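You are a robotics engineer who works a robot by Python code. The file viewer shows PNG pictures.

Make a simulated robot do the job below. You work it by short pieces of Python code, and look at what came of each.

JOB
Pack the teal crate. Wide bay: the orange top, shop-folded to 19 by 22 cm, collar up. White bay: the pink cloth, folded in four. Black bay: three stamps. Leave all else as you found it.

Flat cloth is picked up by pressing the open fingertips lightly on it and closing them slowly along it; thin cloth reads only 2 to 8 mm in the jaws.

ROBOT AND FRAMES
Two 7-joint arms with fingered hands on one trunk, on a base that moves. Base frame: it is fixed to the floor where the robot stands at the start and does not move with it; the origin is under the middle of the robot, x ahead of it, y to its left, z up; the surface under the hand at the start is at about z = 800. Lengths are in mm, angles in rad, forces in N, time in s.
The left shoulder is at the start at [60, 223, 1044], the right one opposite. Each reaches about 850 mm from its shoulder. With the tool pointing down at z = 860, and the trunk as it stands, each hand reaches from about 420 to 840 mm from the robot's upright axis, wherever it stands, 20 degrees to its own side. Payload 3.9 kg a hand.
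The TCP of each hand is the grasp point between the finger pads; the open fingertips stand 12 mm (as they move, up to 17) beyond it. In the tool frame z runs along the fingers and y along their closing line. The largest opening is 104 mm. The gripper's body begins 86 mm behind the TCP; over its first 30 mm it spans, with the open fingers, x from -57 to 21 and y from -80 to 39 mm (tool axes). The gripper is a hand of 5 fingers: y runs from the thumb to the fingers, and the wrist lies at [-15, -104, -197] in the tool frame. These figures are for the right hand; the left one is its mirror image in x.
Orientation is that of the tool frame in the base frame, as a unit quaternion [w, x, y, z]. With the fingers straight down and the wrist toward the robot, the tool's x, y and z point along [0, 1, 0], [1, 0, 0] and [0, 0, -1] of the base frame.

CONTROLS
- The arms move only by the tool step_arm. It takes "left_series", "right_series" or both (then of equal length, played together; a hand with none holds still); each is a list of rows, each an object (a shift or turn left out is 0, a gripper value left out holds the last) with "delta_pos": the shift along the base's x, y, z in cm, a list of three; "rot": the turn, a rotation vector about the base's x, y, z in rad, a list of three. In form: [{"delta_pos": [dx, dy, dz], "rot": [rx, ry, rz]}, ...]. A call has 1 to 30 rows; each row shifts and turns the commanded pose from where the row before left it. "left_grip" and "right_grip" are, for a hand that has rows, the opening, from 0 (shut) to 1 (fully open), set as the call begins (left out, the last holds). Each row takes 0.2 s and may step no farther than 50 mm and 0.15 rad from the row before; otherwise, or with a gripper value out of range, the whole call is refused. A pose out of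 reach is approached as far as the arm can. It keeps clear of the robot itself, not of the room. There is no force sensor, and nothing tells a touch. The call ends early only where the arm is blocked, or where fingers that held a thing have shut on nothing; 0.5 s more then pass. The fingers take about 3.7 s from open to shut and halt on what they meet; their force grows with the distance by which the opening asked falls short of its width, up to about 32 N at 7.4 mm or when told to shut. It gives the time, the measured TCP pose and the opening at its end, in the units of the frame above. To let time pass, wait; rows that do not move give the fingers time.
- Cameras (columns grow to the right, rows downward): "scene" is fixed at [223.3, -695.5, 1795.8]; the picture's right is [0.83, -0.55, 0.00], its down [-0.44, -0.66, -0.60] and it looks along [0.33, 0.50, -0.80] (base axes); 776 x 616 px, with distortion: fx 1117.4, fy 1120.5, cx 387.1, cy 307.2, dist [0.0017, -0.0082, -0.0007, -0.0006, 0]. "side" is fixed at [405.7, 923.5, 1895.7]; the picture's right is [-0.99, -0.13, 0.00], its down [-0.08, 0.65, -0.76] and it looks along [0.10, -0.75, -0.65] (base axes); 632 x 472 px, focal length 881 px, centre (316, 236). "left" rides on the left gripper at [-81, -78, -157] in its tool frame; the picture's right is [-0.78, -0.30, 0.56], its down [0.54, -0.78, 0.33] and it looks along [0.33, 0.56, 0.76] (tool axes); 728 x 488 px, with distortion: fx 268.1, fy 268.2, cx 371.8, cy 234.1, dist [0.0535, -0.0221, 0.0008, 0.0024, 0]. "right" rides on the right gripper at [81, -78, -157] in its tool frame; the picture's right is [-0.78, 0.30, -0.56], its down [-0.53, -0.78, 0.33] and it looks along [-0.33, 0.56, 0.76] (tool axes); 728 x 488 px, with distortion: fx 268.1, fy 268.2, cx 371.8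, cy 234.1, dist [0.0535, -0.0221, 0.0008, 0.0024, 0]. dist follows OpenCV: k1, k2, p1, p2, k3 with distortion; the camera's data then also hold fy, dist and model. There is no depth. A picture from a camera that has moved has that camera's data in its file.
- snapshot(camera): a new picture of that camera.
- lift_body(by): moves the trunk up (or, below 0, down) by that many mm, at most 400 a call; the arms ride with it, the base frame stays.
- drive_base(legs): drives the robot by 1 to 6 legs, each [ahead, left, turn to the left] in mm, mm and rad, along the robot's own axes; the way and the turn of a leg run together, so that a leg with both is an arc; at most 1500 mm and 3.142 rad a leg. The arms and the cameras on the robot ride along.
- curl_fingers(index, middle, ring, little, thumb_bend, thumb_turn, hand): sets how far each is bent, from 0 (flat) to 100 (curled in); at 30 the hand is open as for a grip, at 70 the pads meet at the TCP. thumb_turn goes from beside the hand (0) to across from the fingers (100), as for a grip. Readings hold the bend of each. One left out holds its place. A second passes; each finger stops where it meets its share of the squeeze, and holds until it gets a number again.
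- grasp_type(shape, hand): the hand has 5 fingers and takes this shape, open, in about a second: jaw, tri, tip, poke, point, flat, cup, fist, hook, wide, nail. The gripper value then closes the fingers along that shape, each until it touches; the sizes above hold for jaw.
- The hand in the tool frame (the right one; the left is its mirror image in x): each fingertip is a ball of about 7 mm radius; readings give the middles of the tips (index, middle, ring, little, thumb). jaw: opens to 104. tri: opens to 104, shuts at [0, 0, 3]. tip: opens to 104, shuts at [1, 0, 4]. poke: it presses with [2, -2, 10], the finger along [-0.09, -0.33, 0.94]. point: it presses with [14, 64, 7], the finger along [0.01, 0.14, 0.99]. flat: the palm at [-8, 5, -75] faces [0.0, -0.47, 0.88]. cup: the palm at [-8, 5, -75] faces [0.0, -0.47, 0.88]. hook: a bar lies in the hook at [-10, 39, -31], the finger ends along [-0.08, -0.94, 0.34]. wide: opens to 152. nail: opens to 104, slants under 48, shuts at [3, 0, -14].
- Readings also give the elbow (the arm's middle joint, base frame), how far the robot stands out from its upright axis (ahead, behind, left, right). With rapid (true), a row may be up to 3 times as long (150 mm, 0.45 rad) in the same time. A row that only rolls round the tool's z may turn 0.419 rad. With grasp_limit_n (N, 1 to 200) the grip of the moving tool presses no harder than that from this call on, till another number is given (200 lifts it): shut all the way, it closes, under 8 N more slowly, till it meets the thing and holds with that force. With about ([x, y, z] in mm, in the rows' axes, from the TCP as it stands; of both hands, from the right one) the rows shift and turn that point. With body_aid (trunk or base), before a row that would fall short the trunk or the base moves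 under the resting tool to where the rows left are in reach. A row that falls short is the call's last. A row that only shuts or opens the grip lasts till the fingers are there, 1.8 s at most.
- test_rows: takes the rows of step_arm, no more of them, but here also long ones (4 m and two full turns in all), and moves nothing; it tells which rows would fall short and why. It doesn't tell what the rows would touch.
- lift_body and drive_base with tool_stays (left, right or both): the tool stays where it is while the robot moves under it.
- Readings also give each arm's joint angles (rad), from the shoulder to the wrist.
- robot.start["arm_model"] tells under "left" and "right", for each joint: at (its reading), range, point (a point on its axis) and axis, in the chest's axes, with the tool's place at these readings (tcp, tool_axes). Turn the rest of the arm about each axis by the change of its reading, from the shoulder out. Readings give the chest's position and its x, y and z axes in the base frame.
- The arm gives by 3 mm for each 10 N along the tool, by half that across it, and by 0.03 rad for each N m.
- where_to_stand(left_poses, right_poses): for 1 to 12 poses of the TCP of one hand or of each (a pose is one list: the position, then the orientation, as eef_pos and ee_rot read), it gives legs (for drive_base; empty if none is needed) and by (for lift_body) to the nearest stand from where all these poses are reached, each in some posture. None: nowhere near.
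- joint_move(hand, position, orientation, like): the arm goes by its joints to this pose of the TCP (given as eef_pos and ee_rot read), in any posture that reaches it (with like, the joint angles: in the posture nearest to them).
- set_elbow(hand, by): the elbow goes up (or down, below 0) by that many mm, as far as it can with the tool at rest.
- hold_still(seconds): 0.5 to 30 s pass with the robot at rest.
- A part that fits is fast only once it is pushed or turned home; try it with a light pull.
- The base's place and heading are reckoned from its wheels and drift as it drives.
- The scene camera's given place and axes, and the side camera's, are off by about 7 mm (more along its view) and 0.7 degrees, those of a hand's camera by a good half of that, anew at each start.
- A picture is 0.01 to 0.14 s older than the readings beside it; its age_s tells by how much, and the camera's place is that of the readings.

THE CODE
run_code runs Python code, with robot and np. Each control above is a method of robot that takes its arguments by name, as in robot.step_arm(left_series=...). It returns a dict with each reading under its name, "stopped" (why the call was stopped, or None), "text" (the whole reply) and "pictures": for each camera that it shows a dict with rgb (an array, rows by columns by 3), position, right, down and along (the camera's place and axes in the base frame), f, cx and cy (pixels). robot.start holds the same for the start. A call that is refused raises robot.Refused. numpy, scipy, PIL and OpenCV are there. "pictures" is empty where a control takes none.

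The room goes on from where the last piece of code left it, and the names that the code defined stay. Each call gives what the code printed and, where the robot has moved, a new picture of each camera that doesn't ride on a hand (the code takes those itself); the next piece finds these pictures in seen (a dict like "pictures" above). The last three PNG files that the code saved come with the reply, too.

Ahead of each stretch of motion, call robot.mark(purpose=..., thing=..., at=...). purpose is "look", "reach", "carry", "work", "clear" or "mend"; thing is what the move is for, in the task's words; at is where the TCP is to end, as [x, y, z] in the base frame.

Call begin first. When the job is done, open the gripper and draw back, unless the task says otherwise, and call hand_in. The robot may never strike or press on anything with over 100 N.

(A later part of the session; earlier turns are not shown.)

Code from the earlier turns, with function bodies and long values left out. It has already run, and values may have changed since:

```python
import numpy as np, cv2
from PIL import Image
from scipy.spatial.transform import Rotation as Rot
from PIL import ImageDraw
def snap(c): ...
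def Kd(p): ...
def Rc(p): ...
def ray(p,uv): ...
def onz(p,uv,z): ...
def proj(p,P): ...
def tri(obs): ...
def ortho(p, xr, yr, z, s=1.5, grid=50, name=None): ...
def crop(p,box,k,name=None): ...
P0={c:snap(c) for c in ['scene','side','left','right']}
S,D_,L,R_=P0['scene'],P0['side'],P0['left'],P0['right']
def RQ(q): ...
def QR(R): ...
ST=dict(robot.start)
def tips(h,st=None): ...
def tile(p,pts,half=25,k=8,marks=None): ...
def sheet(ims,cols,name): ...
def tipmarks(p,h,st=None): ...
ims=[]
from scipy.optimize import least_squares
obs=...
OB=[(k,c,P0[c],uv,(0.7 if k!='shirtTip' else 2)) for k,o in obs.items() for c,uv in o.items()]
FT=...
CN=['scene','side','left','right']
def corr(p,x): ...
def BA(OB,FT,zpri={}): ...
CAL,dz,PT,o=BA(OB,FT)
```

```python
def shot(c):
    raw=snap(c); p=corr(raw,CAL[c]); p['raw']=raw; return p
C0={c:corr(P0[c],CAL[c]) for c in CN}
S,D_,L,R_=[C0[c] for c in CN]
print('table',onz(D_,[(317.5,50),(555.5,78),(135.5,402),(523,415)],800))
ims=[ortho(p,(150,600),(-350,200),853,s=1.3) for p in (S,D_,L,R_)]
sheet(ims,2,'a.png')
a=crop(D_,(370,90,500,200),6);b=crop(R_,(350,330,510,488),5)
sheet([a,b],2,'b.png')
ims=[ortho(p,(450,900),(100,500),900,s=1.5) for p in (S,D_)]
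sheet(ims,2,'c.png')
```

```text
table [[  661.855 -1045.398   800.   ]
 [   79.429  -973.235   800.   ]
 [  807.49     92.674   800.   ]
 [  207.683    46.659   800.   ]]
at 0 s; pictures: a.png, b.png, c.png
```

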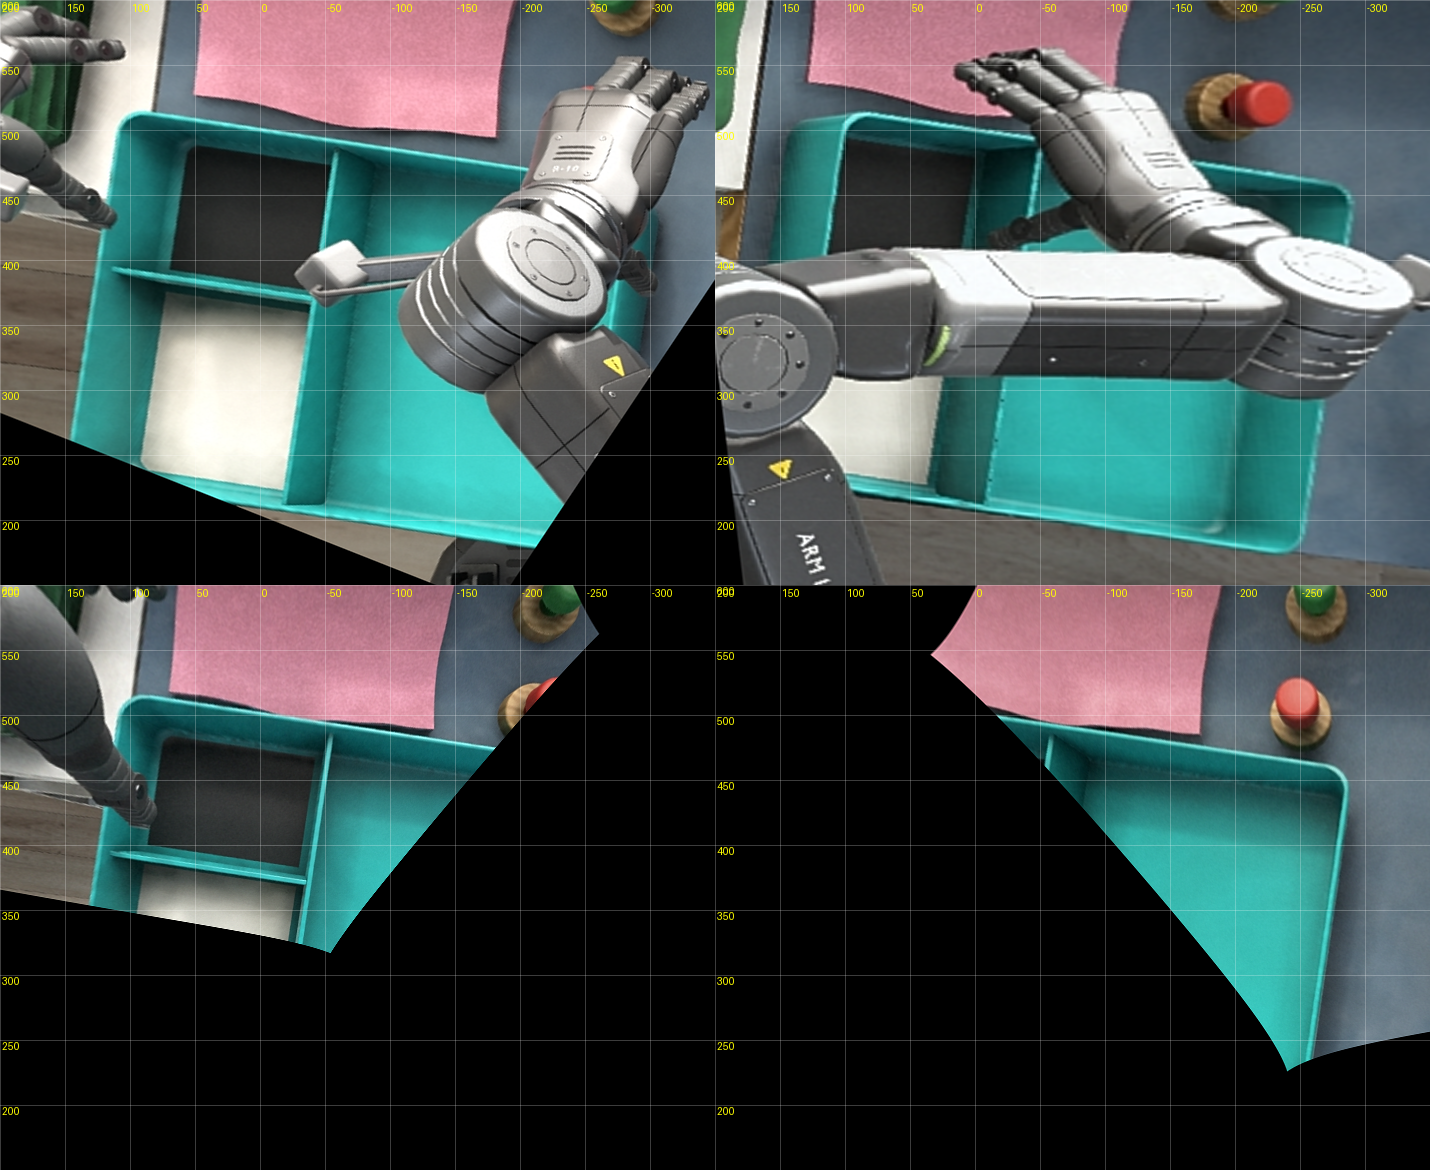

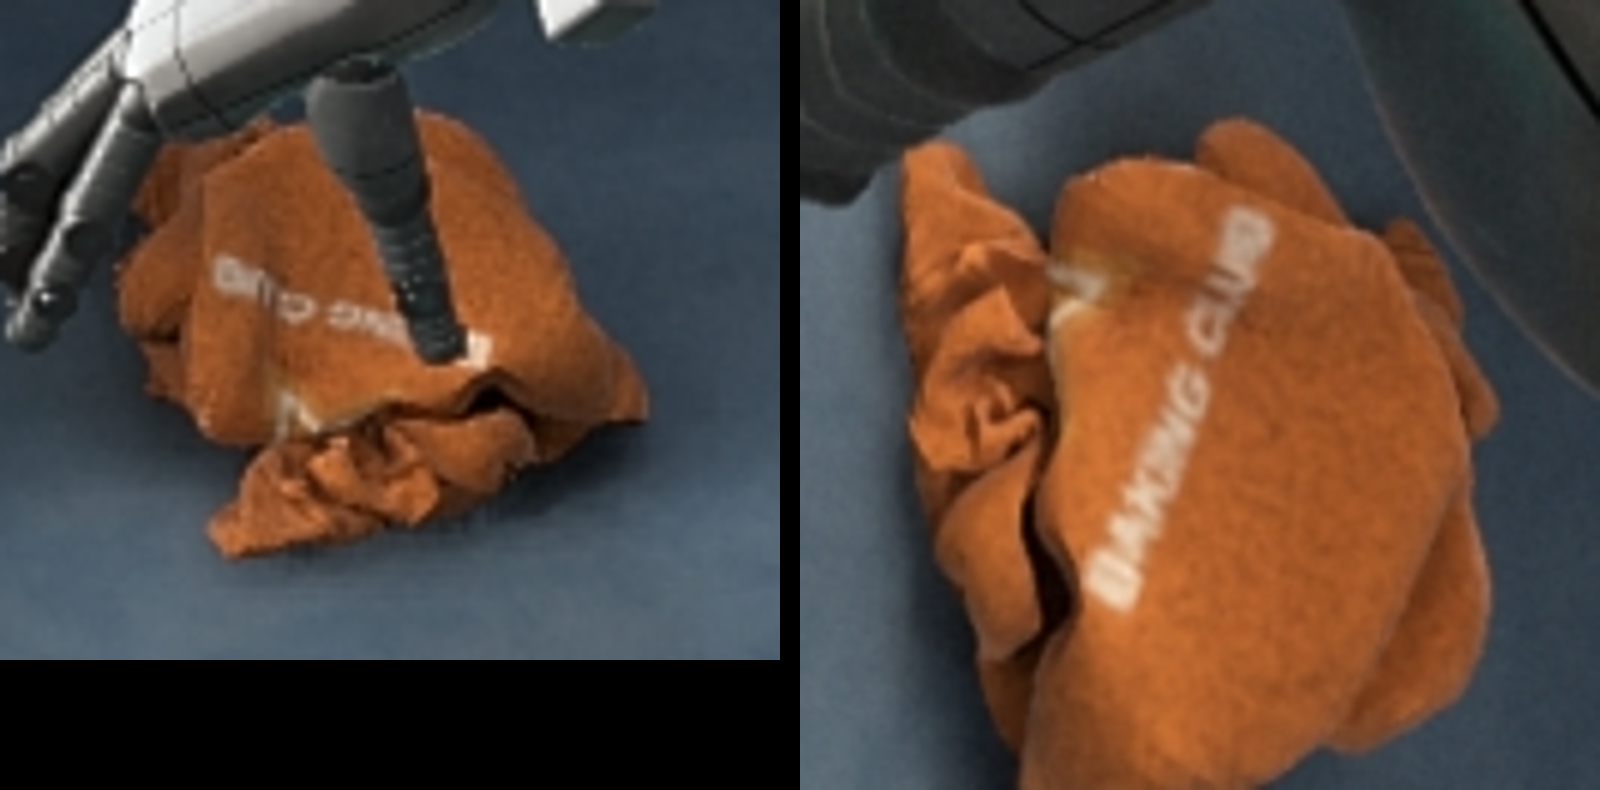

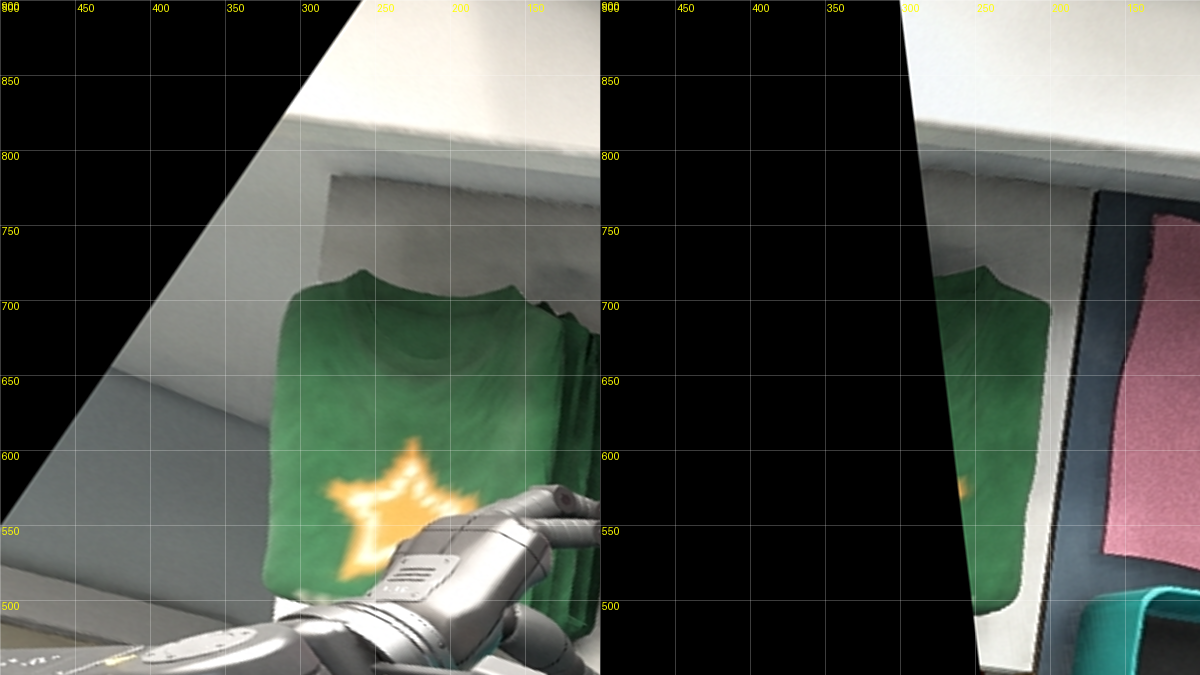

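```python
TH=-0.127
U=np.array([np.cos(TH),np.sin(TH),0]);V=np.array([-np.sin(TH),np.cos(TH),0]);Z=np.array([0,0,1.])
def W(u,v,z): return u*U+v*V+z*Z
def T_(P):
    P=np.array(P,float); return np.stack([P@U,P@V,P@Z],-1).round(1)
AM=robot.start['arm_model']
def rodr(a,t):
    K=np.array([[0,-a[2],a[1]],[a[2],0,-a[0]],[-a[1],a[0],0]]);return np.eye(3)+np.sin(t)*K+(1-np.cos(t))*K@K
AMn={h:dict(at=np.array(m['at']),pt=np.array(m['point']),ax=np.array(m['axis'])/np.linalg.norm(m['axis'],axis=1,keepdims=True),tcp=np.array(m['tcp']),R=Rot.from_matrix(np.array(m['tool_axes']).T).as_matrix(),rg=np.array(m['range'])) for h,m in AM.items()}
def fk(h,q):
    m=AMn[h];R=np.eye(3);t=np.zeros(3);pts=[];axs=[]
    for i in range(7):
        pts.append(R@m['pt'][i]+t);axs.append(R@m['ax'][i])
        Ri=rodr(m['ax'][i],q[i]-m['at'][i]);t=R@(m['pt'][i]-Ri@m['pt'][i])+t;R=R@Ri
    return R@m['tcp']+t,R@m['R'],np.array(pts),np.array(axs)
def ik(h,p,R,q0,it=60,marg=0.05):
    m=AMn[h];q=np.array(q0,float)
    for _ in range(it):
        t,Rr,pts,axs=fk(h,q)
        e=np.r_[p-t,200*Rot.from_matrix(R@Rr.T).as_rotvec()]
        if np.linalg.norm(e)<0.5:break
        J=np.r_[np.cross(axs,t-pts).T,200*axs.T]
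        n=np.linalg.norm(e)
        if n>80:e=e*80/n
        free=np.ones(7,bool)
        for _k in range(3):
            Jf=J*free
            dq=Jf.T@np.linalg.solve(Jf@Jf.T+100*np.eye(6),e)
            bad=((q+dq<m['rg'][:,0]+marg)&(dq<0))|((q+dq>m['rg'][:,1]-marg)&(dq>0))
            if not bad.any():break
            free&=~bad
        q=np.clip(q+dq,m['rg'][:,0]+marg,m['rg'][:,1]-marg)
    t,Rr,pts,axs=fk(h,q)
    return q,np.linalg.norm(np.r_[p-t,200*Rot.from_matrix(R@Rr.T).as_rotvec()]),pts
R0=Rot.from_matrix(np.array([[0,1,0],[1,0,0],[0,0,-1.]]).T)
def ori(yaw=0,pitch=0,roll=0,th=None):
    # yaw about z (table frame), pitch>0: fingers lean forward (away from wrist), roll about the closing line
    return Rot.from_rotvec([0,0,(TH if th is None else th)+yaw])*Rot.from_rotvec([0,-pitch,0])*Rot.from_rotvec([roll,0,0])*R0
for h in('left','right'):
    t,Rr,pts,axs=fk(h,AMn[h]['at']);print(h,np.linalg.norm(pts[3]-pts[1]),np.linalg.norm(pts[5]-pts[3]),np.linalg.norm(t-pts[5]))
# reach map (robot frame), right hand
def reachmap(chest,pitch,yaw,z=815):
    Rch=Rot.from_rotvec([0,pitch,0]).as_matrix()
    seeds=[AMn['right']['at'],np.array([.5,.8,.3,1.8,1.,-1.,.5]),np.array([1.,.6,1.,1.5,0,-.5,0.])]
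    for y in (200,100,0,-100,-200,-300,-400):
        s=''
        for x in range(200,951,50):
            p=Rch.T@(np.array([x,y,z])-chest);R=Rch.T@ori(yaw,th=0).as_matrix()
            ok=any(ik('right',p,R,q)[1]<2 for q in seeds)
            s+=' %3d'%x if ok else '   .'
        print('%5d'%y,s)
print('now');reachmap(np.array([22,0,1050]),.178,0)
print('high');reachmap(np.array([0,0,1250]),0.05,0)
print('high yaw 45');reachmap(np.array([0,0,1250]),0.05,0.8)
print('text B',T_(tri([(D_,(449.5,148)),(R_,(412,447))])[0]),'text end',T_(tri([(D_,(408,135.5)),(R_,(439,375))])[0]))
# sill edge
for c,p,uv in [('scene',S,[(400,55),(700,470)]),('right',R_,[(320,0),(470,145)]),('left',L,[(100,240),(350,30)])]:
    print(c,[T_(onz(p,uv,z))[:,0] for z in (880,900,920,950)])
```

```text
left 328.2111820154822 303.04509565409563 223.7608991758837
right 328.23458074980454 303.04760352129495 223.6457243052055
now
  200    .   .   . 350 400 450 500 550   .   .   .   .   .   .   .   .
  100    . 250 300 350 400 450 500 550 600 650 700   .   .   .   .   .
    0    .   .   . 350 400 450 500 550 600 650 700 750   .   .   .   .
 -100    .   .   .   . 400 450 500 550 600 650 700 750   .   .   .   .
 -200    .   .   .   .   . 450 500 550 600 650 700 750   .   .   .   .
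 -300    .   .   .   . 400 450 500 550 600 650 700 750   .   .   .   .
 -400    .   .   . 350 400 450 500 550 600 650 700 750   .   .   .   .
high
  200  200 250 300 350 400 450   .   .   .   .   .   .   .   .   .   .
  100  200 250 300 350 400 450 500 550 600   .   .   .   .   .   .   .
    0  200 250 300 350 400 450 500 550 600 650   .   .   .   .   .   .
 -100  200 250 300 350 400 450 500 550 600 650 700   .   .   .   .   .
 -200    . 250 300 350 400 450 500 550 600 650 700   .   .   .   .   .
 -300  200 250 300 350 400 450 500 550 600 650 700   .   .   .   .   .
 -400  200 250 300 350 400 450 500 550 600 650   .   .   .   .   .   .
high yaw 45
  200  200 250 300 350 400 450 500 550   .   .   .   .   .   .   .   .
  100  200 250 300 350 400 450 500 550 600   .   .   .   .   .   .   .
    0  200 250 300 350 400 450 500 550 600 650   .   .   .   .   .   .
 -100  200 250 300 350 400 450 500 550 600 650   .   .   .   .   .   .
 -200  200 250 300 350 400 450 500 550 600 650   .   .   .   .   .   .
 -300  200 250 300 350 400 450 500 550 600 650   .   .   .   .   .   .
 -400  200 250 300 350 400 450 500 550 600   .   .   .   .   .   .   .
text B [ 403.1 -532.7  851.9] text end [ 489.5 -530.2  871.3]
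scene [array([787.3, 775.2]), array([776.8, 765. ]), array([766.3, 754.8]), array([750.6, 739.4])]
right [array([927.2, 991.6]), array([888.7, 948.7]), array([850.3, 905.8]), array([792.6, 841.5])]
left [array([1050. ,  913.3]), array([988.9, 864.9]), array([927.8, 816.5]), array([836.1, 744. ])]
at 0 s; pictures: none, as the robot has not moved
```

```python
print('base seen at',[onz(S,(45,560),z).round() for z in (200,300,400)])
def upd(r,quiet=False):
    global ST
    for k,v in r.items():
        if k not in('pictures',): ST[k]=v
    if not quiet:
        print('t',r.get('time'),'stopped',r.get('stopped'))
        for h in('left','right'):
            print(' ',h,'uvz',T_(ST[h+'_eef_pos']),'w',ST[h+'_grip_width'],'q',np.round(ST[h+'_joint angles'],2),'elb',T_(ST[h+'_elbow']))
    return r
ST=dict(robot.start); ST0=dict(robot.start)
FT=[(c,p,h,i,ST0,uv) for c,p,h,i,_,uv in FT]
def drive_to(u,v,hd=TH,**kw):
    x,y,h0=ST['robot x, y, heading'];d=W(u,v,0)[:2]-[x,y];t=hd-h0
    a=-(h0+t/2);k=1 if abs(t)<1e-4 else (t/2)/np.sin(t/2)
    leg=[float(k*(np.cos(a)*d[0]-np.sin(a)*d[1])),float(k*(np.sin(a)*d[0]+np.cos(a)*d[1])),float(t)]
    r=upd(robot.drive_base(legs=[leg],**kw));x,y,h0=ST['robot x, y, heading'];print('base',T_([x,y,0]),h0);return r
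robot.mark(purpose='reach',thing='orange top',at=[370,-560,1100])
r=upd(robot.lift_body(by=170));print(r['text'])
r=drive_to(-50,-580);print(r['text'])
pl,pr=shot('left'),shot('right')
crop(pl,(0,0,728,488),2,'a.png');crop(pr,(0,0,728,488),2,'b.png')
```

```text
base seen at [array([163., 220., 200.]), array([166., 162., 300.]), array([170., 105., 400.])]
t 2.7 stopped None
  left uvz [ 463.6  110.9 1106.7] w 103.6 q [ 1.38  0.41 -1.08  1.92  0.86 -1.86  1.2 ] elb [ 271.9  373.4 1173. ]
  right uvz [ 456.8 -307.9 1180.3] w 103.6 q [-0.03  2.02  0.28  2.04  1.7  -1.02  0.64] elb [ 104.  -506.9 1371. ]
time: 2.7
left_eef_pos: [473.9, 51.3, 1106.7]
left_ee_rot: [0.001, 0.706, 0.708, 0.001]
left_grip_width: 103.6
left_shape: jaw
left_bend: [30.0, 30.0, 30.0, 30.0, 30.0, 97.0]
left_fingertips: [[-5.6, 58.1, 3.5], [11.3, 58.8, 3.5], [27.8, 59.4, -0.6], [42.9, 57.3, -18.6], [0.3, -58.9, 2.2]]
left_joint angles: [1.384, 0.407, -1.075, 1.918, 0.857, -1.861, 1.204]
left_elbow: [317.0, 336.0, 1173.0]
right_eef_pos: [414.1, -363.3, 1180.3]
right_ee_rot: [0.002, 0.707, 0.707, 0.001]
right_grip_width: 103.6
right_shape: jaw
right_bend: [30.0, 30.0, 30.0, 30.0, 30.0, 97.0]
right_fingertips: [[6.5, 58.3, 3.0], [-10.5, 58.7, 4.3], [-27.5, 59.3, -0.3], [-43.0, 57.2, -19.2], [-0.5, -59.3, 2.6]]
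right_joint angles: [-0.031, 2.021, 0.284, 2.035, 1.7, -1.019, 0.644]
right_elbow: [39.0, -516.0, 1371.0]
trunk travel left (down, up): [-339.0, 52.0]
robot x, y, heading: [-1.6, -1.3, -0.004]
stands out: [550.0, 340.0, 410.0, 600.0]
chest position: [-25.6, -1.8, 1224.4]
chest axes: [[0.9999, 0.0001, -0.0123], [0.0, 1.0, 0.0015], [0.0123, -0.0015, 0.9999]]
t 7.1 stopped None
  left uvz [ 435.1 -533.6 1107.3] w 103.6 q [ 1.39  0.41 -1.08  1.92  0.86 -1.86  1.2 ] elb [ 273.9 -250.3 1174. ]
  right uvz [ 381.7 -948.7 1181.2] w 103.6 q [-0.03  2.02  0.28  2.04  1.7  -1.02  0.65] elb [    9.3 -1106.7  1371. ]
base [ -37.9 -592.     0. ] -0.109
time: 7.1
left_eef_pos: [364.0, -584.4, 1107.3]
left_ee_rot: [0.001, 0.745, 0.667, 0.001]
left_grip_width: 103.6
left_shape: jaw
left_bend: [30.0, 30.0, 30.0, 30.0, 30.0, 97.0]
left_fingertips: [[-5.6, 58.1, 3.5], [11.3, 58.8, 3.5], [27.8, 59.4, -0.6], [42.9, 57.3, -18.6], [0.3, -58.9, 2.2]]
left_joint angles: [1.386, 0.407, -1.075, 1.918, 0.859, -1.861, 1.204]
left_elbow: [240.0, -283.0, 1174.0]
right_eef_pos: [258.5, -989.4, 1181.2]
right_ee_rot: [0.002, 0.745, 0.667, 0.0]
right_grip_width: 103.6
right_shape: jaw
right_bend: [30.0, 30.0, 30.0, 30.0, 30.0, 97.0]
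right_fingertips: [[6.5, 58.3, 3.0], [-10.5, 58.7, 4.3], [-27.5, 59.3, -0.3], [-43.0, 57.2, -19.2], [-0.5, -59.3, 2.6]]
right_joint angles: [-0.031, 2.021, 0.284, 2.035, 1.702, -1.021, 0.646]
right_elbow: [-131.0, -1099.0, 1371.0]
trunk travel left (down, up): [-339.0, 53.0]
robot x, y, heading: [-112.6, -582.4, -0.109]
stands out: [550.0, 340.0, 410.0, 600.0]
chest position: [-138.1, -581.8, 1224.4]
chest axes: [[0.9938, -0.1109, -0.0121], [0.1109, 0.9938, 0.0015], [0.0119, -0.0028, 0.9999]]
at 7 s; pictures: scene, side, a.png, b.png
```

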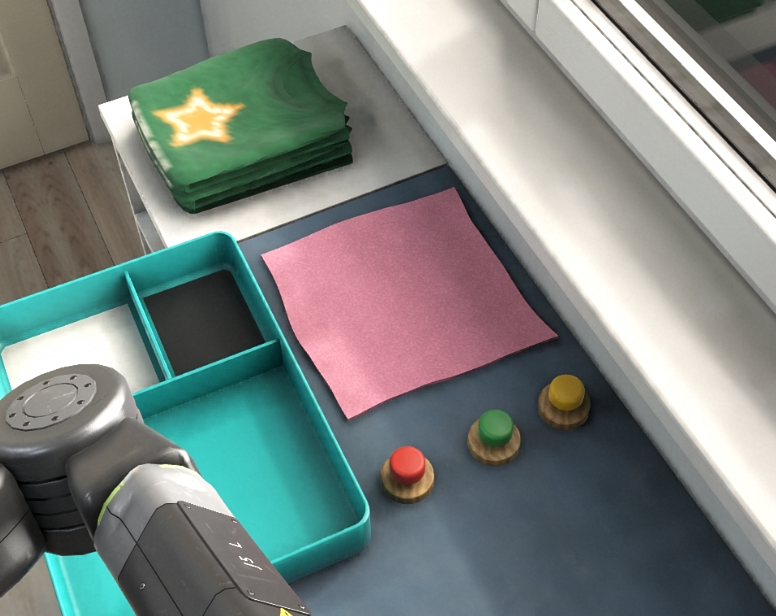

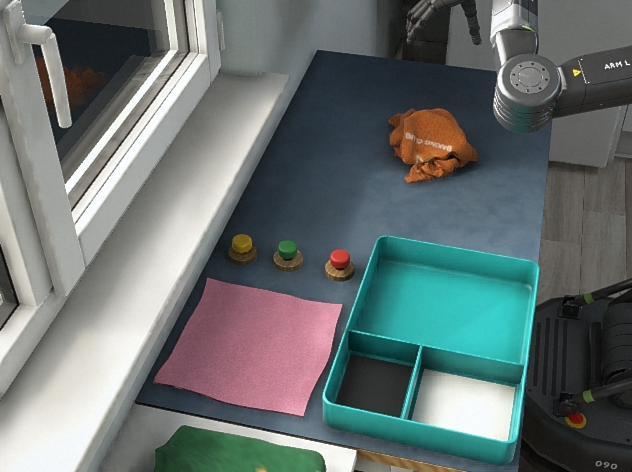

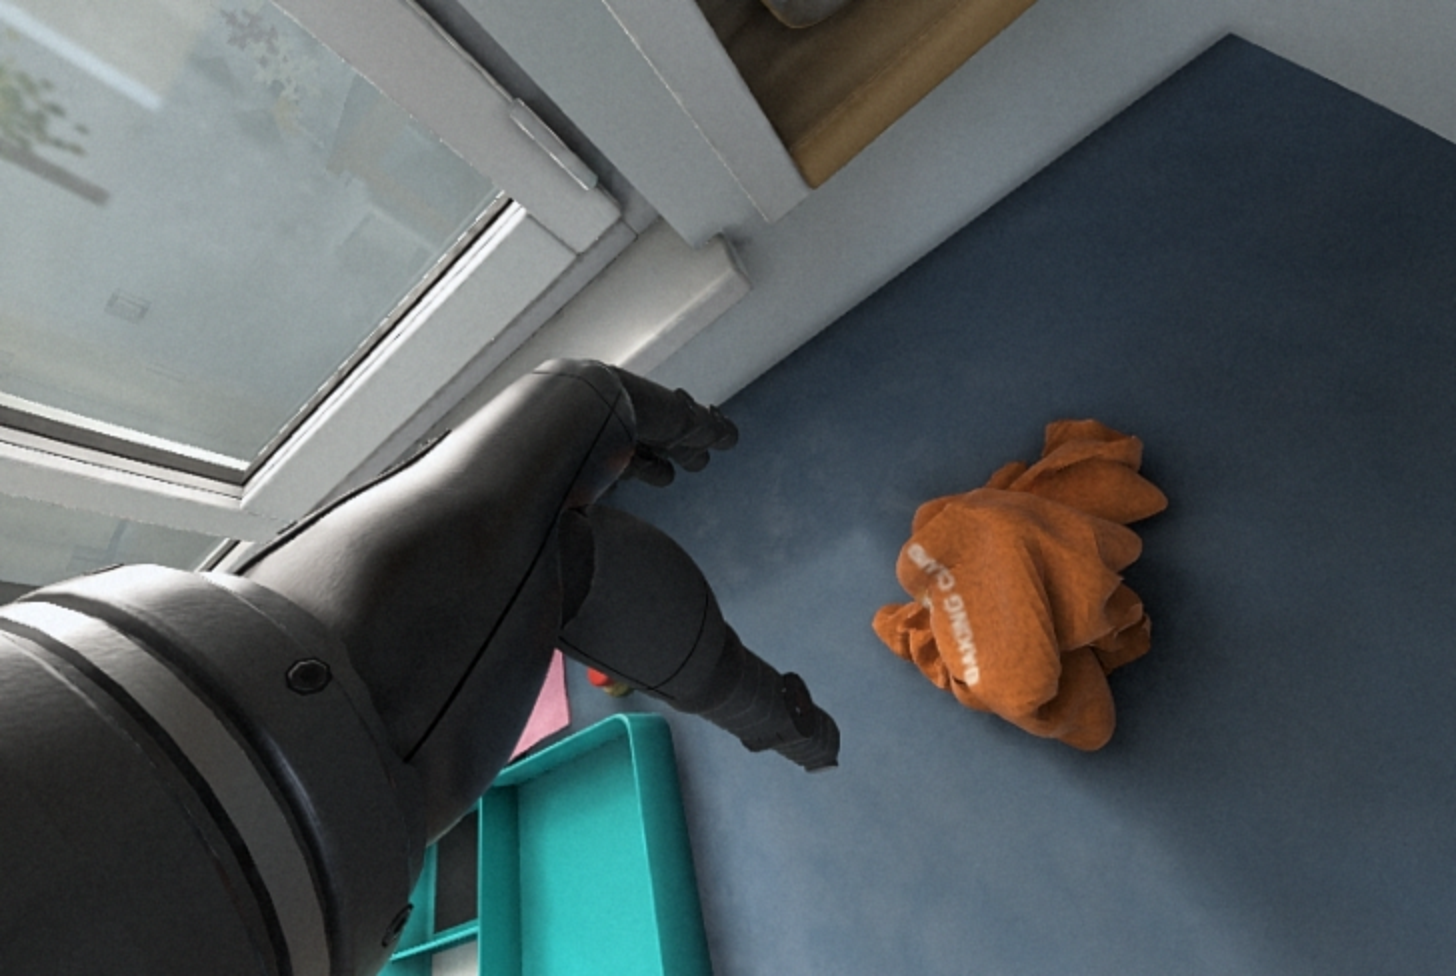

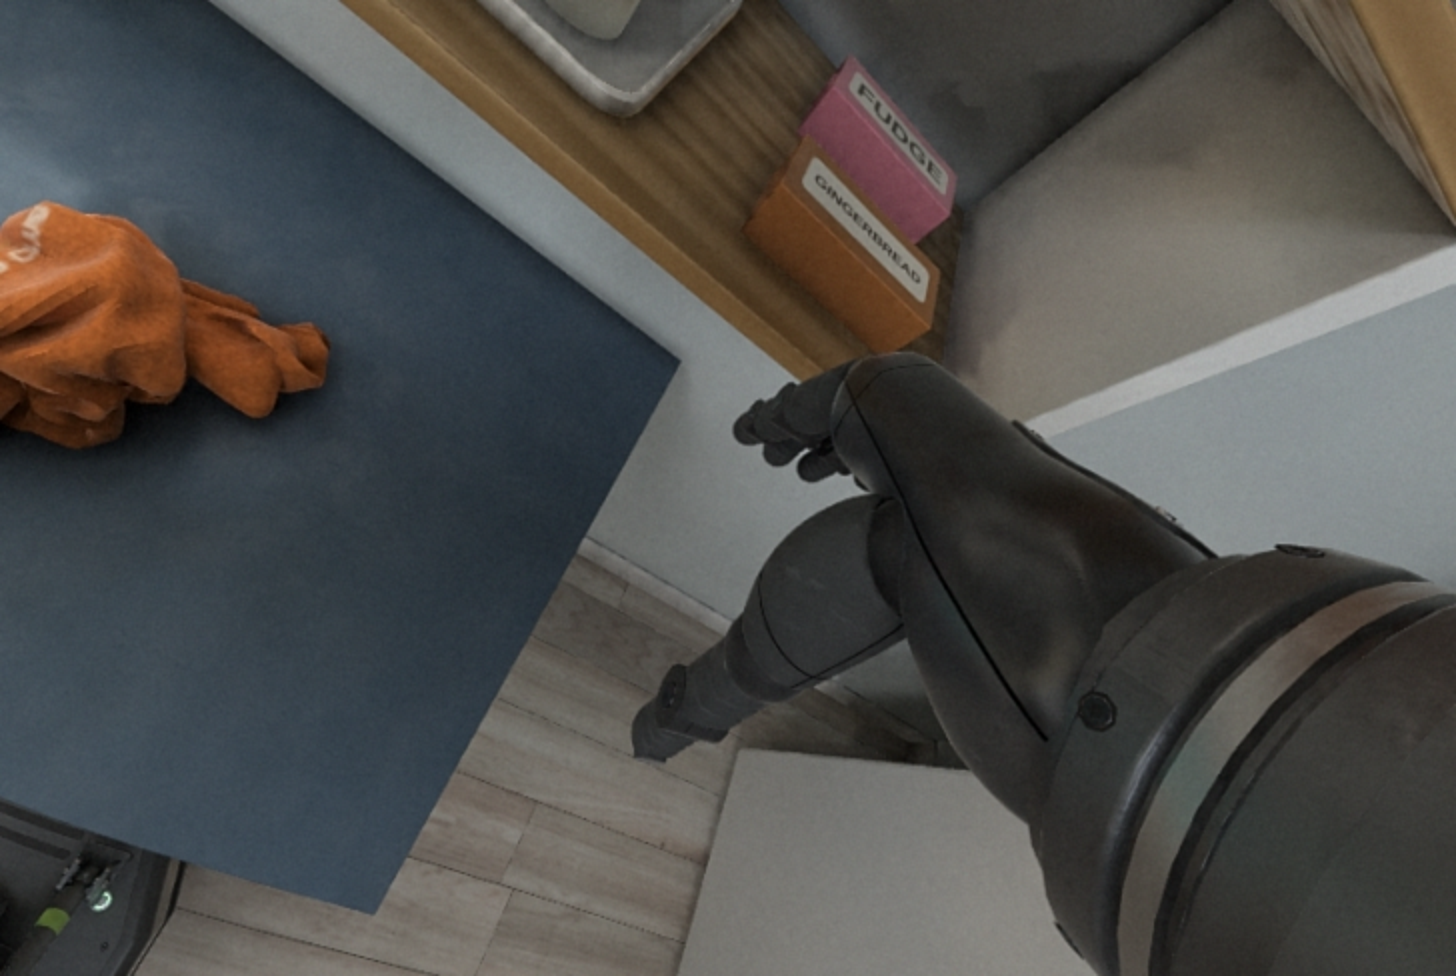

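```python
ps,pd=shot('scene'),shot('side')
P1=dict(left=pl,right=pr,scene=ps,side=pd);ST1=dict(ST)
print('FR corner L',T_(onz(pl,(615,16),800)),'R',T_(onz(pr,(340,180),800)),'side',T_(onz(pd,(317.5,50),800)))
print('NR corner R',T_(onz(pr,(186.5,457),800)),'side',T_(onz(D_,(555.5,78),800)))
print('divF L',T_(onz(pl,(242,394),847.5)),T_(PT['divF']))
print('sill end',[T_(x) if i==0 else x for i,x in enumerate(tri([(pl,(361,118)),(pd,(289,75))]))])
crop(pl,(420,195,600,390),6,'a.png')
sheet([crop(pd,(370,90,500,200),6),crop(pr,(0,85,180,240),5)],2,'b.png')
ortho(pl,(150,650),(-900,-400),830,s=2,name='c.png')
```

```text
FR corner L [ 789.5 -968.4  800. ] R [ 789.6 -966.5  800. ] side [ 788.9 -953.1  800. ]
NR corner R [ 202.  -970.1  800. ] side [ 202.1 -955.3  800. ]
divF L [492.1  -4.3 847.5] [489.3   7.  848. ]
sill end [array([ 750. , -543.1,  984.1]), [15.6, 15.6]]
at 7 s; pictures: a.png, b.png, c.png
```

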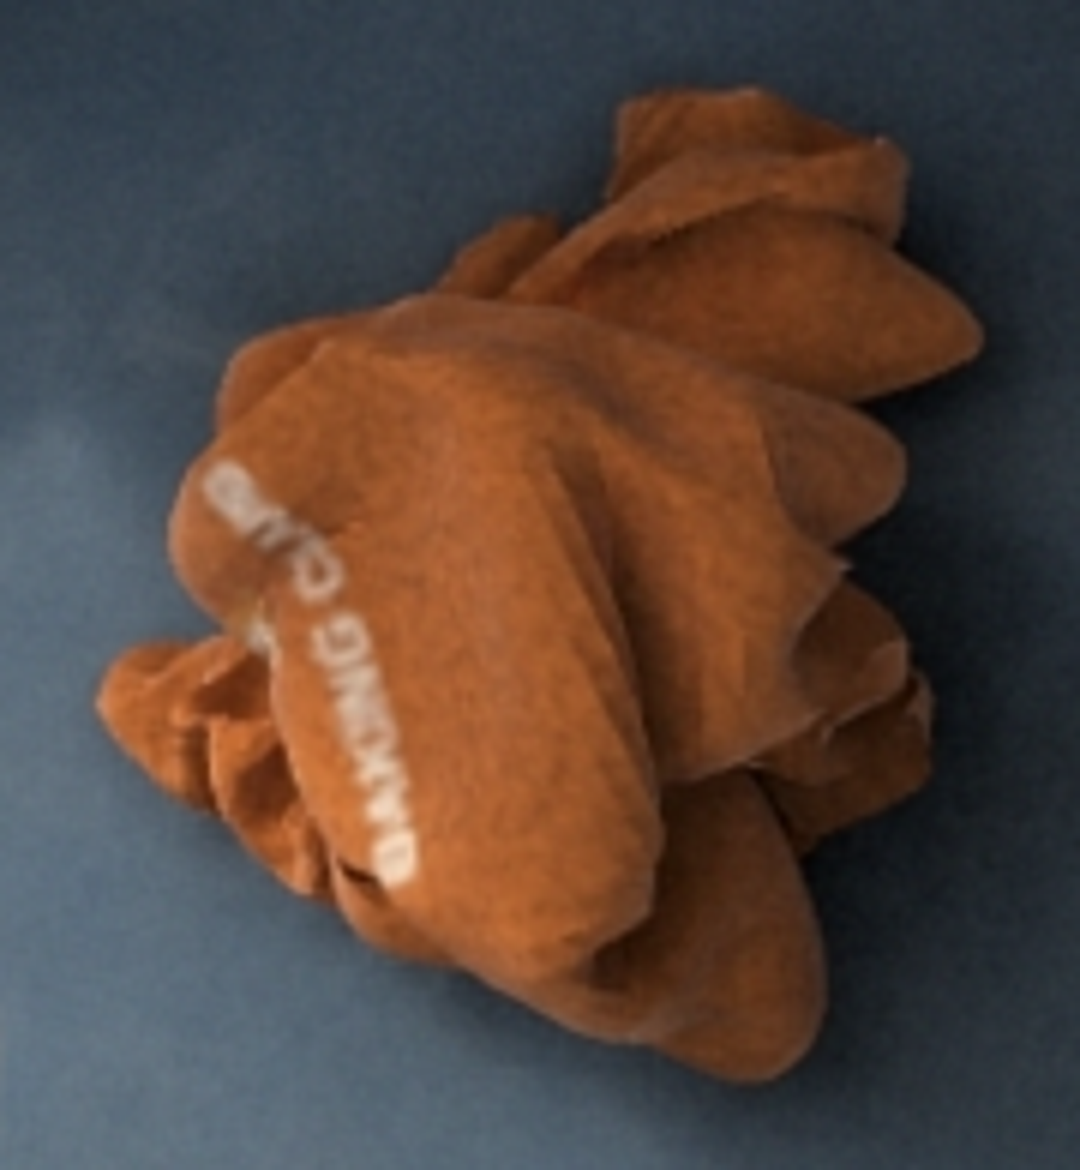

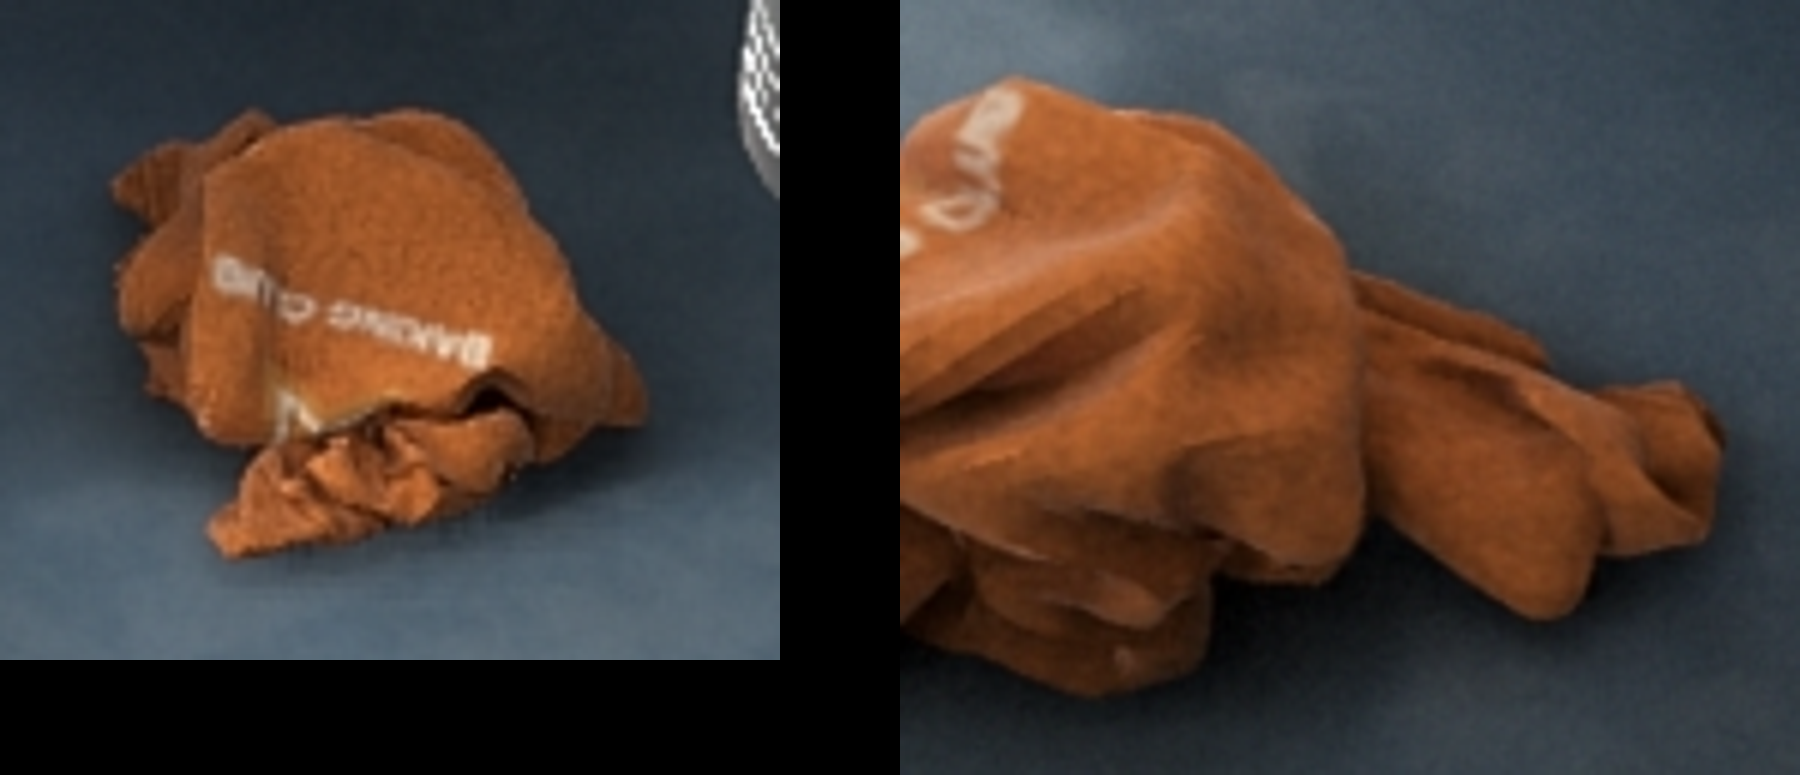

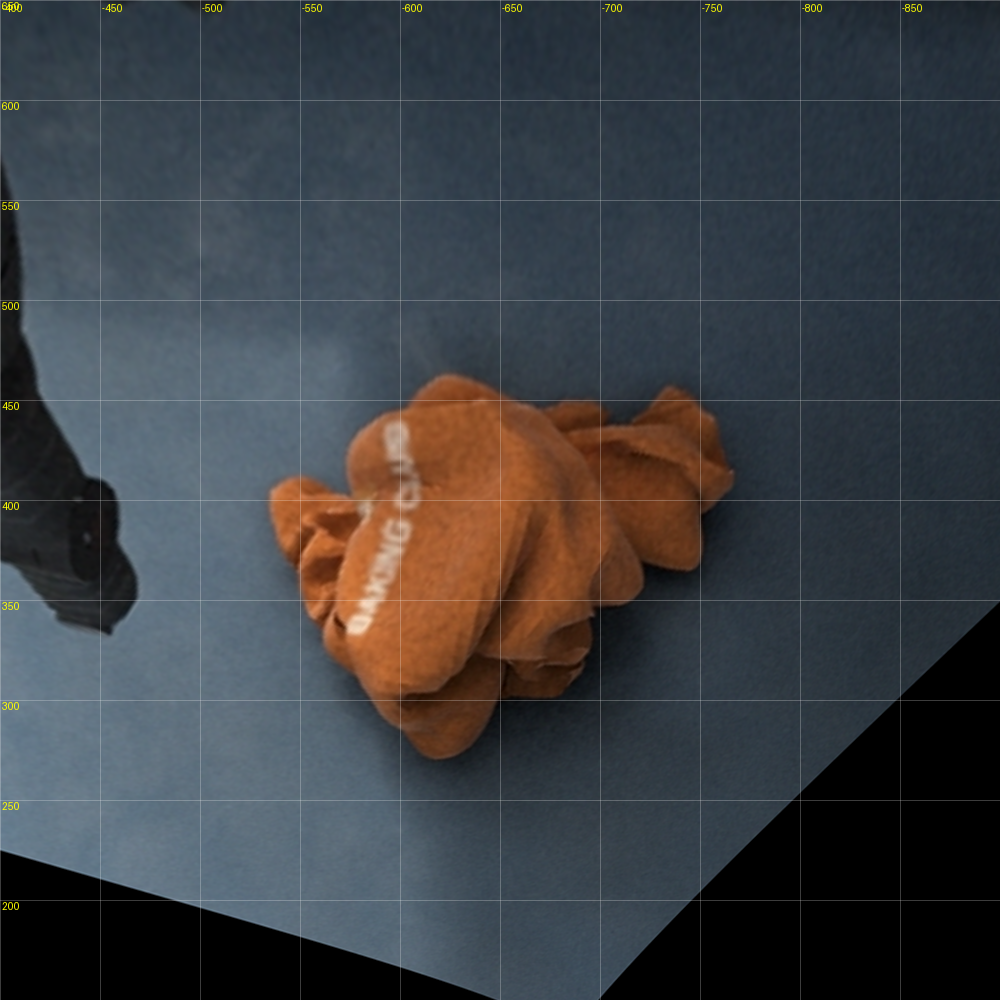

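```python
OFF=-13*V   # told frame = true frame + OFF
def shift(p,o):
    q=dict(p);q['position']=np.array(p['position'])+o;return q
def shot(c):
    raw=snap(c); p=corr(raw,CAL[c]); p['raw']=raw
    return shift(p,OFF) if c in('scene','side') else p
pd=shot('side');r0=shift(C0['right'],OFF)
def tt(name,o):
    X,e=tri(o);print(name,'uvz',T_(X),e);return X
cl=lambda x,y:(420+x/6-.5,195+y/6-.5);cd=lambda x,y:(370+x/6-.5,90+y/6-.5);cr=lambda x,y:((x-900)/5-.5,85+y/5-.5);c0=lambda x,y:(350+(x-800)/5-.5,330+y/5-.5)
tt('B start',[(pl,cl(395,865)),(pd,cd(478,350)),(r0,c0(1112,585))])
tt('B end',[(pl,cl(228,485)),(pd,cd(228,275)),(r0,c0(1245,228)),(pr,cr(995,115))])
tt('left tip',[(pl,cl(100,700)),(pd,cd(228,555)),(r0,c0(908,148))])
tt('left peak',[(pl,cl(210,725)),(pd,cd(312,462)),(r0,c0(1002,290))])
tt('right lobe',[(pl,cl(975,340)),(pr,cr(1545,605))])
tt('right end corner',[(pl,cl(885,145)),(pr,cr(1715,510))])
tt('right end far',[(pl,cl(630,105)),(pr,cr(1640,385))])
tt('right end far2',[(pl,cl(755,90)),(pr,cr(1715,410))])
tt('sill corner',[(pl,(361,118)),(pd,(289,75))])
ims=[tile(pl,[(362,125)],half=30,k=8)[0],tile(pd,[(280,80)],half=30,k=8)[0],tile(r0,[(500,215)],half=40,k=6)[0]]
sheet(ims,3,'a.png')
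```

```text
B start uvz [ 403.2 -537.1  859.5] [0.6, 1.5, 1.3]
B end uvz [ 490.5 -545.4  869.1] [1.6, 0.6, 0.5, 1.5]
left tip uvz [ 474.9 -474.2  805.5] [1.2, 1.6, 0.7]
left peak uvz [ 452.2 -505.2  826.6] [0.8, 1.4, 1.0]
right lobe uvz [ 462.9 -697.4  815.9] [0.5, 0.5]
right end corner uvz [ 513.3 -710.1  819.7] [3.3, 3.3]
right end far uvz [ 541.5 -671.7  829.1] [3.7, 3.7]
right end far2 uvz [ 534.8 -694.4  837.5] [4.5, 4.5]
sill corner uvz [ 745.7 -544.5  989.2] [13.6, 13.6]
at 7 s; pictures: a.png
```

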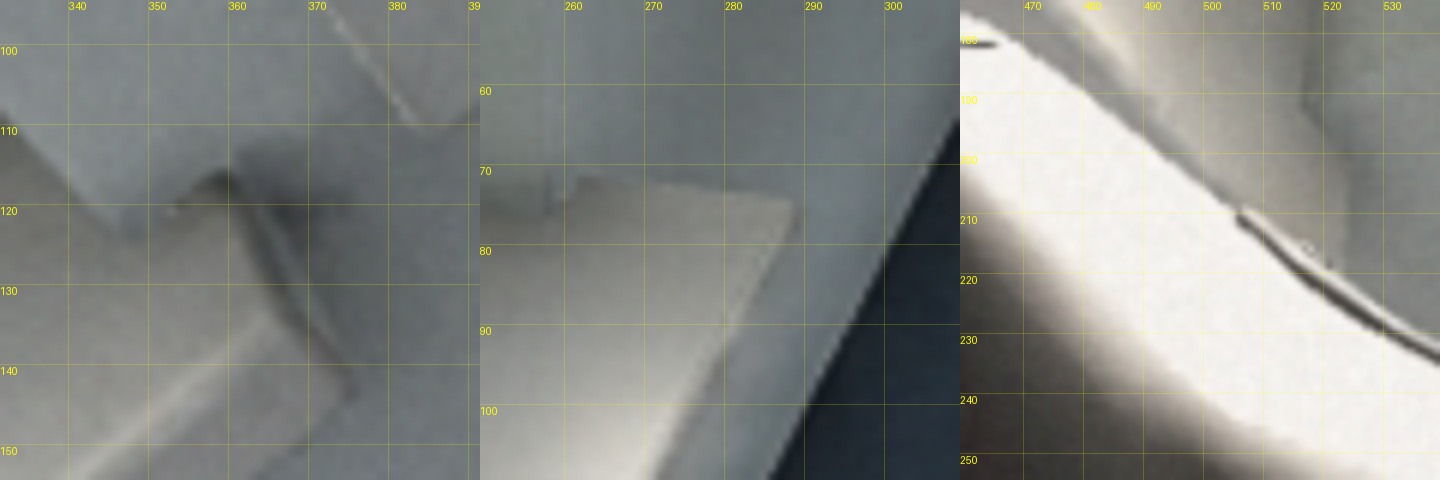

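```python
tt('sill front top',[(pl,(366.5,132.5)),(pd,(288,75))])
tt('sill wall top',[(pl,(359,117)),(pd,(262,71.5))])
def pose(h): return np.array(ST[h+'_eef_pos'],float),RQ(ST[h+'_ee_rot'])
CMD={}
def sync(*hs):
    for h in hs or('left','right'): CMD[h]=pose(h)
sync()
def mkrows(h,wps,n,ease=True,smooth=0,start=None):
    """wps: list of (pos,Rot or None); n rows along the polyline (corners rounded by smooth)"""
    p0,R0_=start or CMD[h];Ps=[p0];Rs=[R0_]
    for w in wps:
        Ps.append(np.array(w[0],float));Rs.append(w[1] if w[1] is not None else Rs[-1])
    Ps=np.array(Ps)
    d=np.array([max(np.linalg.norm(Ps[i+1]-Ps[i]),300*(Rs[i+1]*Rs[i].inv()).magnitude(),1e-3) for i in range(len(wps))])
    s=np.r_[0,np.cumsum(d)]/d.sum()
    t=np.arange(1,n+1)/n
    if ease and n>3:
        w=np.minimum(1,np.minimum(np.arange(1,n+1),np.arange(n,0,-1))/2.0);t=np.cumsum(w)/w.sum()
    from scipy.spatial.transform import Slerp
    t=np.clip(t,0,1);s[-1]=1
    PP=np.array([np.interp(t,s,Ps[:,k]) for k in range(3)]).T
    RR=Slerp(s,Rot.concatenate(Rs))(t)
    for _ in range(smooth):
        Q=np.r_[[p0],PP];PP[:-1]=.25*Q[:-2]+.5*Q[1:-1]+.25*Q[2:]
    return [(PP[i],RR[i]) for i in range(n)]
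def torows(h,poses,start=None):
    p,R=start or CMD[h];rows=[]
    for q,S_ in poses:
        rows.append({'delta_pos':[float(x) for x in (q-p)/10],'rot':[float(x) for x in (S_*R.inv()).as_rotvec()]});p,R=q,S_
    return rows
def need(h,wps,step,rstep=0.12):
    p,R=CMD[h];tot=0
    for w in wps:
        R2=w[1] if w[1] is not None else R
        tot+=max(np.linalg.norm(np.array(w[0])-p)/step,(R2*R.inv()).magnitude()/rstep);p,R=np.array(w[0],float),R2
    return tot
def play(L=None,R=None,lg=None,rg=None,test=False,quiet=False,**kw):
    a={}
    if L is not None:a['left_series']=torows('left',L)
    if R is not None:a['right_series']=torows('right',R)
    if test:
        r=robot.test_rows(**a);print(r['text']);return r
    if lg is not None:a['left_grip']=float(lg)
    if rg is not None:a['right_grip']=float(rg)
    r=robot.step_arm(**a,**kw);upd(r,quiet)
    for h,ps_ in(('left',L),('right',R)):
        if ps_ is not None:
            CMD[h]=ps_[-1]
            e=np.linalg.norm(pose(h)[0]-CMD[h][0]);ea=(pose(h)[1]*CMD[h][1].inv()).magnitude()
            if e>4 or ea>.04:print('  !',h,'off by',T_(pose(h)[0]-CMD[h][0]),round(ea,3))
    if r.get('stopped'):
        print('STOPPED',r['stopped']);print(r['text'].split('time:')[0]);sync()
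    return r
def go(L=None,R=None,step=40,n=None,smooth=0,rstep=.12,ease=True,**kw):
    if n is None:
        n=int(np.ceil(max(need(h,w,step,rstep) for h,w in(('left',L),('right',R)) if w is not None)))+1
        n=max(n,2)
    return play(mkrows('left',L,n,ease,smooth) if L is not None else None,mkrows('right',R,n,ease,smooth) if R is not None else None,**kw)
def views(*cs,k=2,names=('a.png','b.png','c.png')):
    out=[]
    for c,nm in zip(cs,names):
        p=shot(c);out.append(p);Image.fromarray(p['rgb']).resize((int(p['rgb'].shape[1]*k),int(p['rgb'].shape[0]*k)),Image.BICUBIC).save(nm)
    return out
def orthoT(p,ur,vr,z,s=1.5,grid=50,name=None,pts=None):
    H=int((ur[1]-ur[0])*s);Wd=int((vr[1]-vr[0])*s)
    us=ur[1]-(np.arange(H)+.5)/s; vs=vr[1]-(np.arange(Wd)+.5)/s
    A,B=np.meshgrid(us,vs,indexing='ij')
    uv=proj(p,A.reshape(-1,1)*U+B.reshape(-1,1)*V+z*Z).reshape(H,Wd,2).astype(np.float32)
    I=Image.fromarray(cv2.remap(p['rgb'],uv[...,0],uv[...,1],cv2.INTER_CUBIC))
    D=ImageDraw.Draw(I,'RGBA')
    if grid:
        for x in range(int(np.ceil(ur[0]/grid))*grid,int(ur[1])+1,grid):
            r=(ur[1]-x)*s;D.line([(0,r),(Wd,r)],fill=(255,255,255,45));D.text((2,r),str(x),fill=(255,255,0,255))
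        for y in range(int(np.ceil(vr[0]/grid))*grid,int(vr[1])+1,grid):
            c=(vr[1]-y)*s;D.line([(c,0),(c,H)],fill=(255,255,255,45));D.text((c+2,2),str(y),fill=(255,255,0,255))
    for q in (pts if pts is not None else []):
        a,b=(vr[1]-q[1])*s,(ur[1]-q[0])*s;D.ellipse([a-4,b-4,a+4,b+4],outline=(0,255,0,255))
    if name:I.save(name)
    return I
gL=(W(462,-484,815),ori(-0.45));gR=(W(512,-688,816),ori(0.3))
tp=lambda h,g:T_(g[0]+g[1].apply(np.array(ST[h+'_fingertips'])))
orthoT(pl,(300,650),(-800,-400),820,s=2.5,name='a.png',pts=list(tp('left',gL))+list(tp('right',gR)))
go(L=[(gL[0]+90*Z,gL[1]),gL],R=[(gR[0]+90*Z,gR[1]),gR],test=True)
```

```text
sill front top uvz [ 741.  -541.4  979. ] [1.3, 1.3]
sill wall top uvz [ 794.6 -540.8  977.7] [1.1, 1.1]
right hand would fall short: row 10, 11, 12, 13, 14 (row 10: joint 1, 2 at its end (1 is at the shoulder); short by 27.0 mm and 0.017 rad; another posture of the arm reaches the last pose; with body_aid the robot looks for a place from which the rows are in reach)
left fingertips at the last pose, as now bent (base frame): [[441.0, -574.0, 813.0], [452.0, -561.0, 812.0], [462.0, -547.0, 816.0], [467.0, -533.0, 835.0], [347.0, -506.0, 814.0]]
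right fingertips at the last pose, as now bent (base frame): [[476.0, -730.0, 814.0], [480.0, -747.0, 813.0], [483.0, -764.0, 817.0], [484.0, -779.0, 836.0], [362.0, -756.0, 815.0]]
at 7 s; pictures: scene, side, a.png
```

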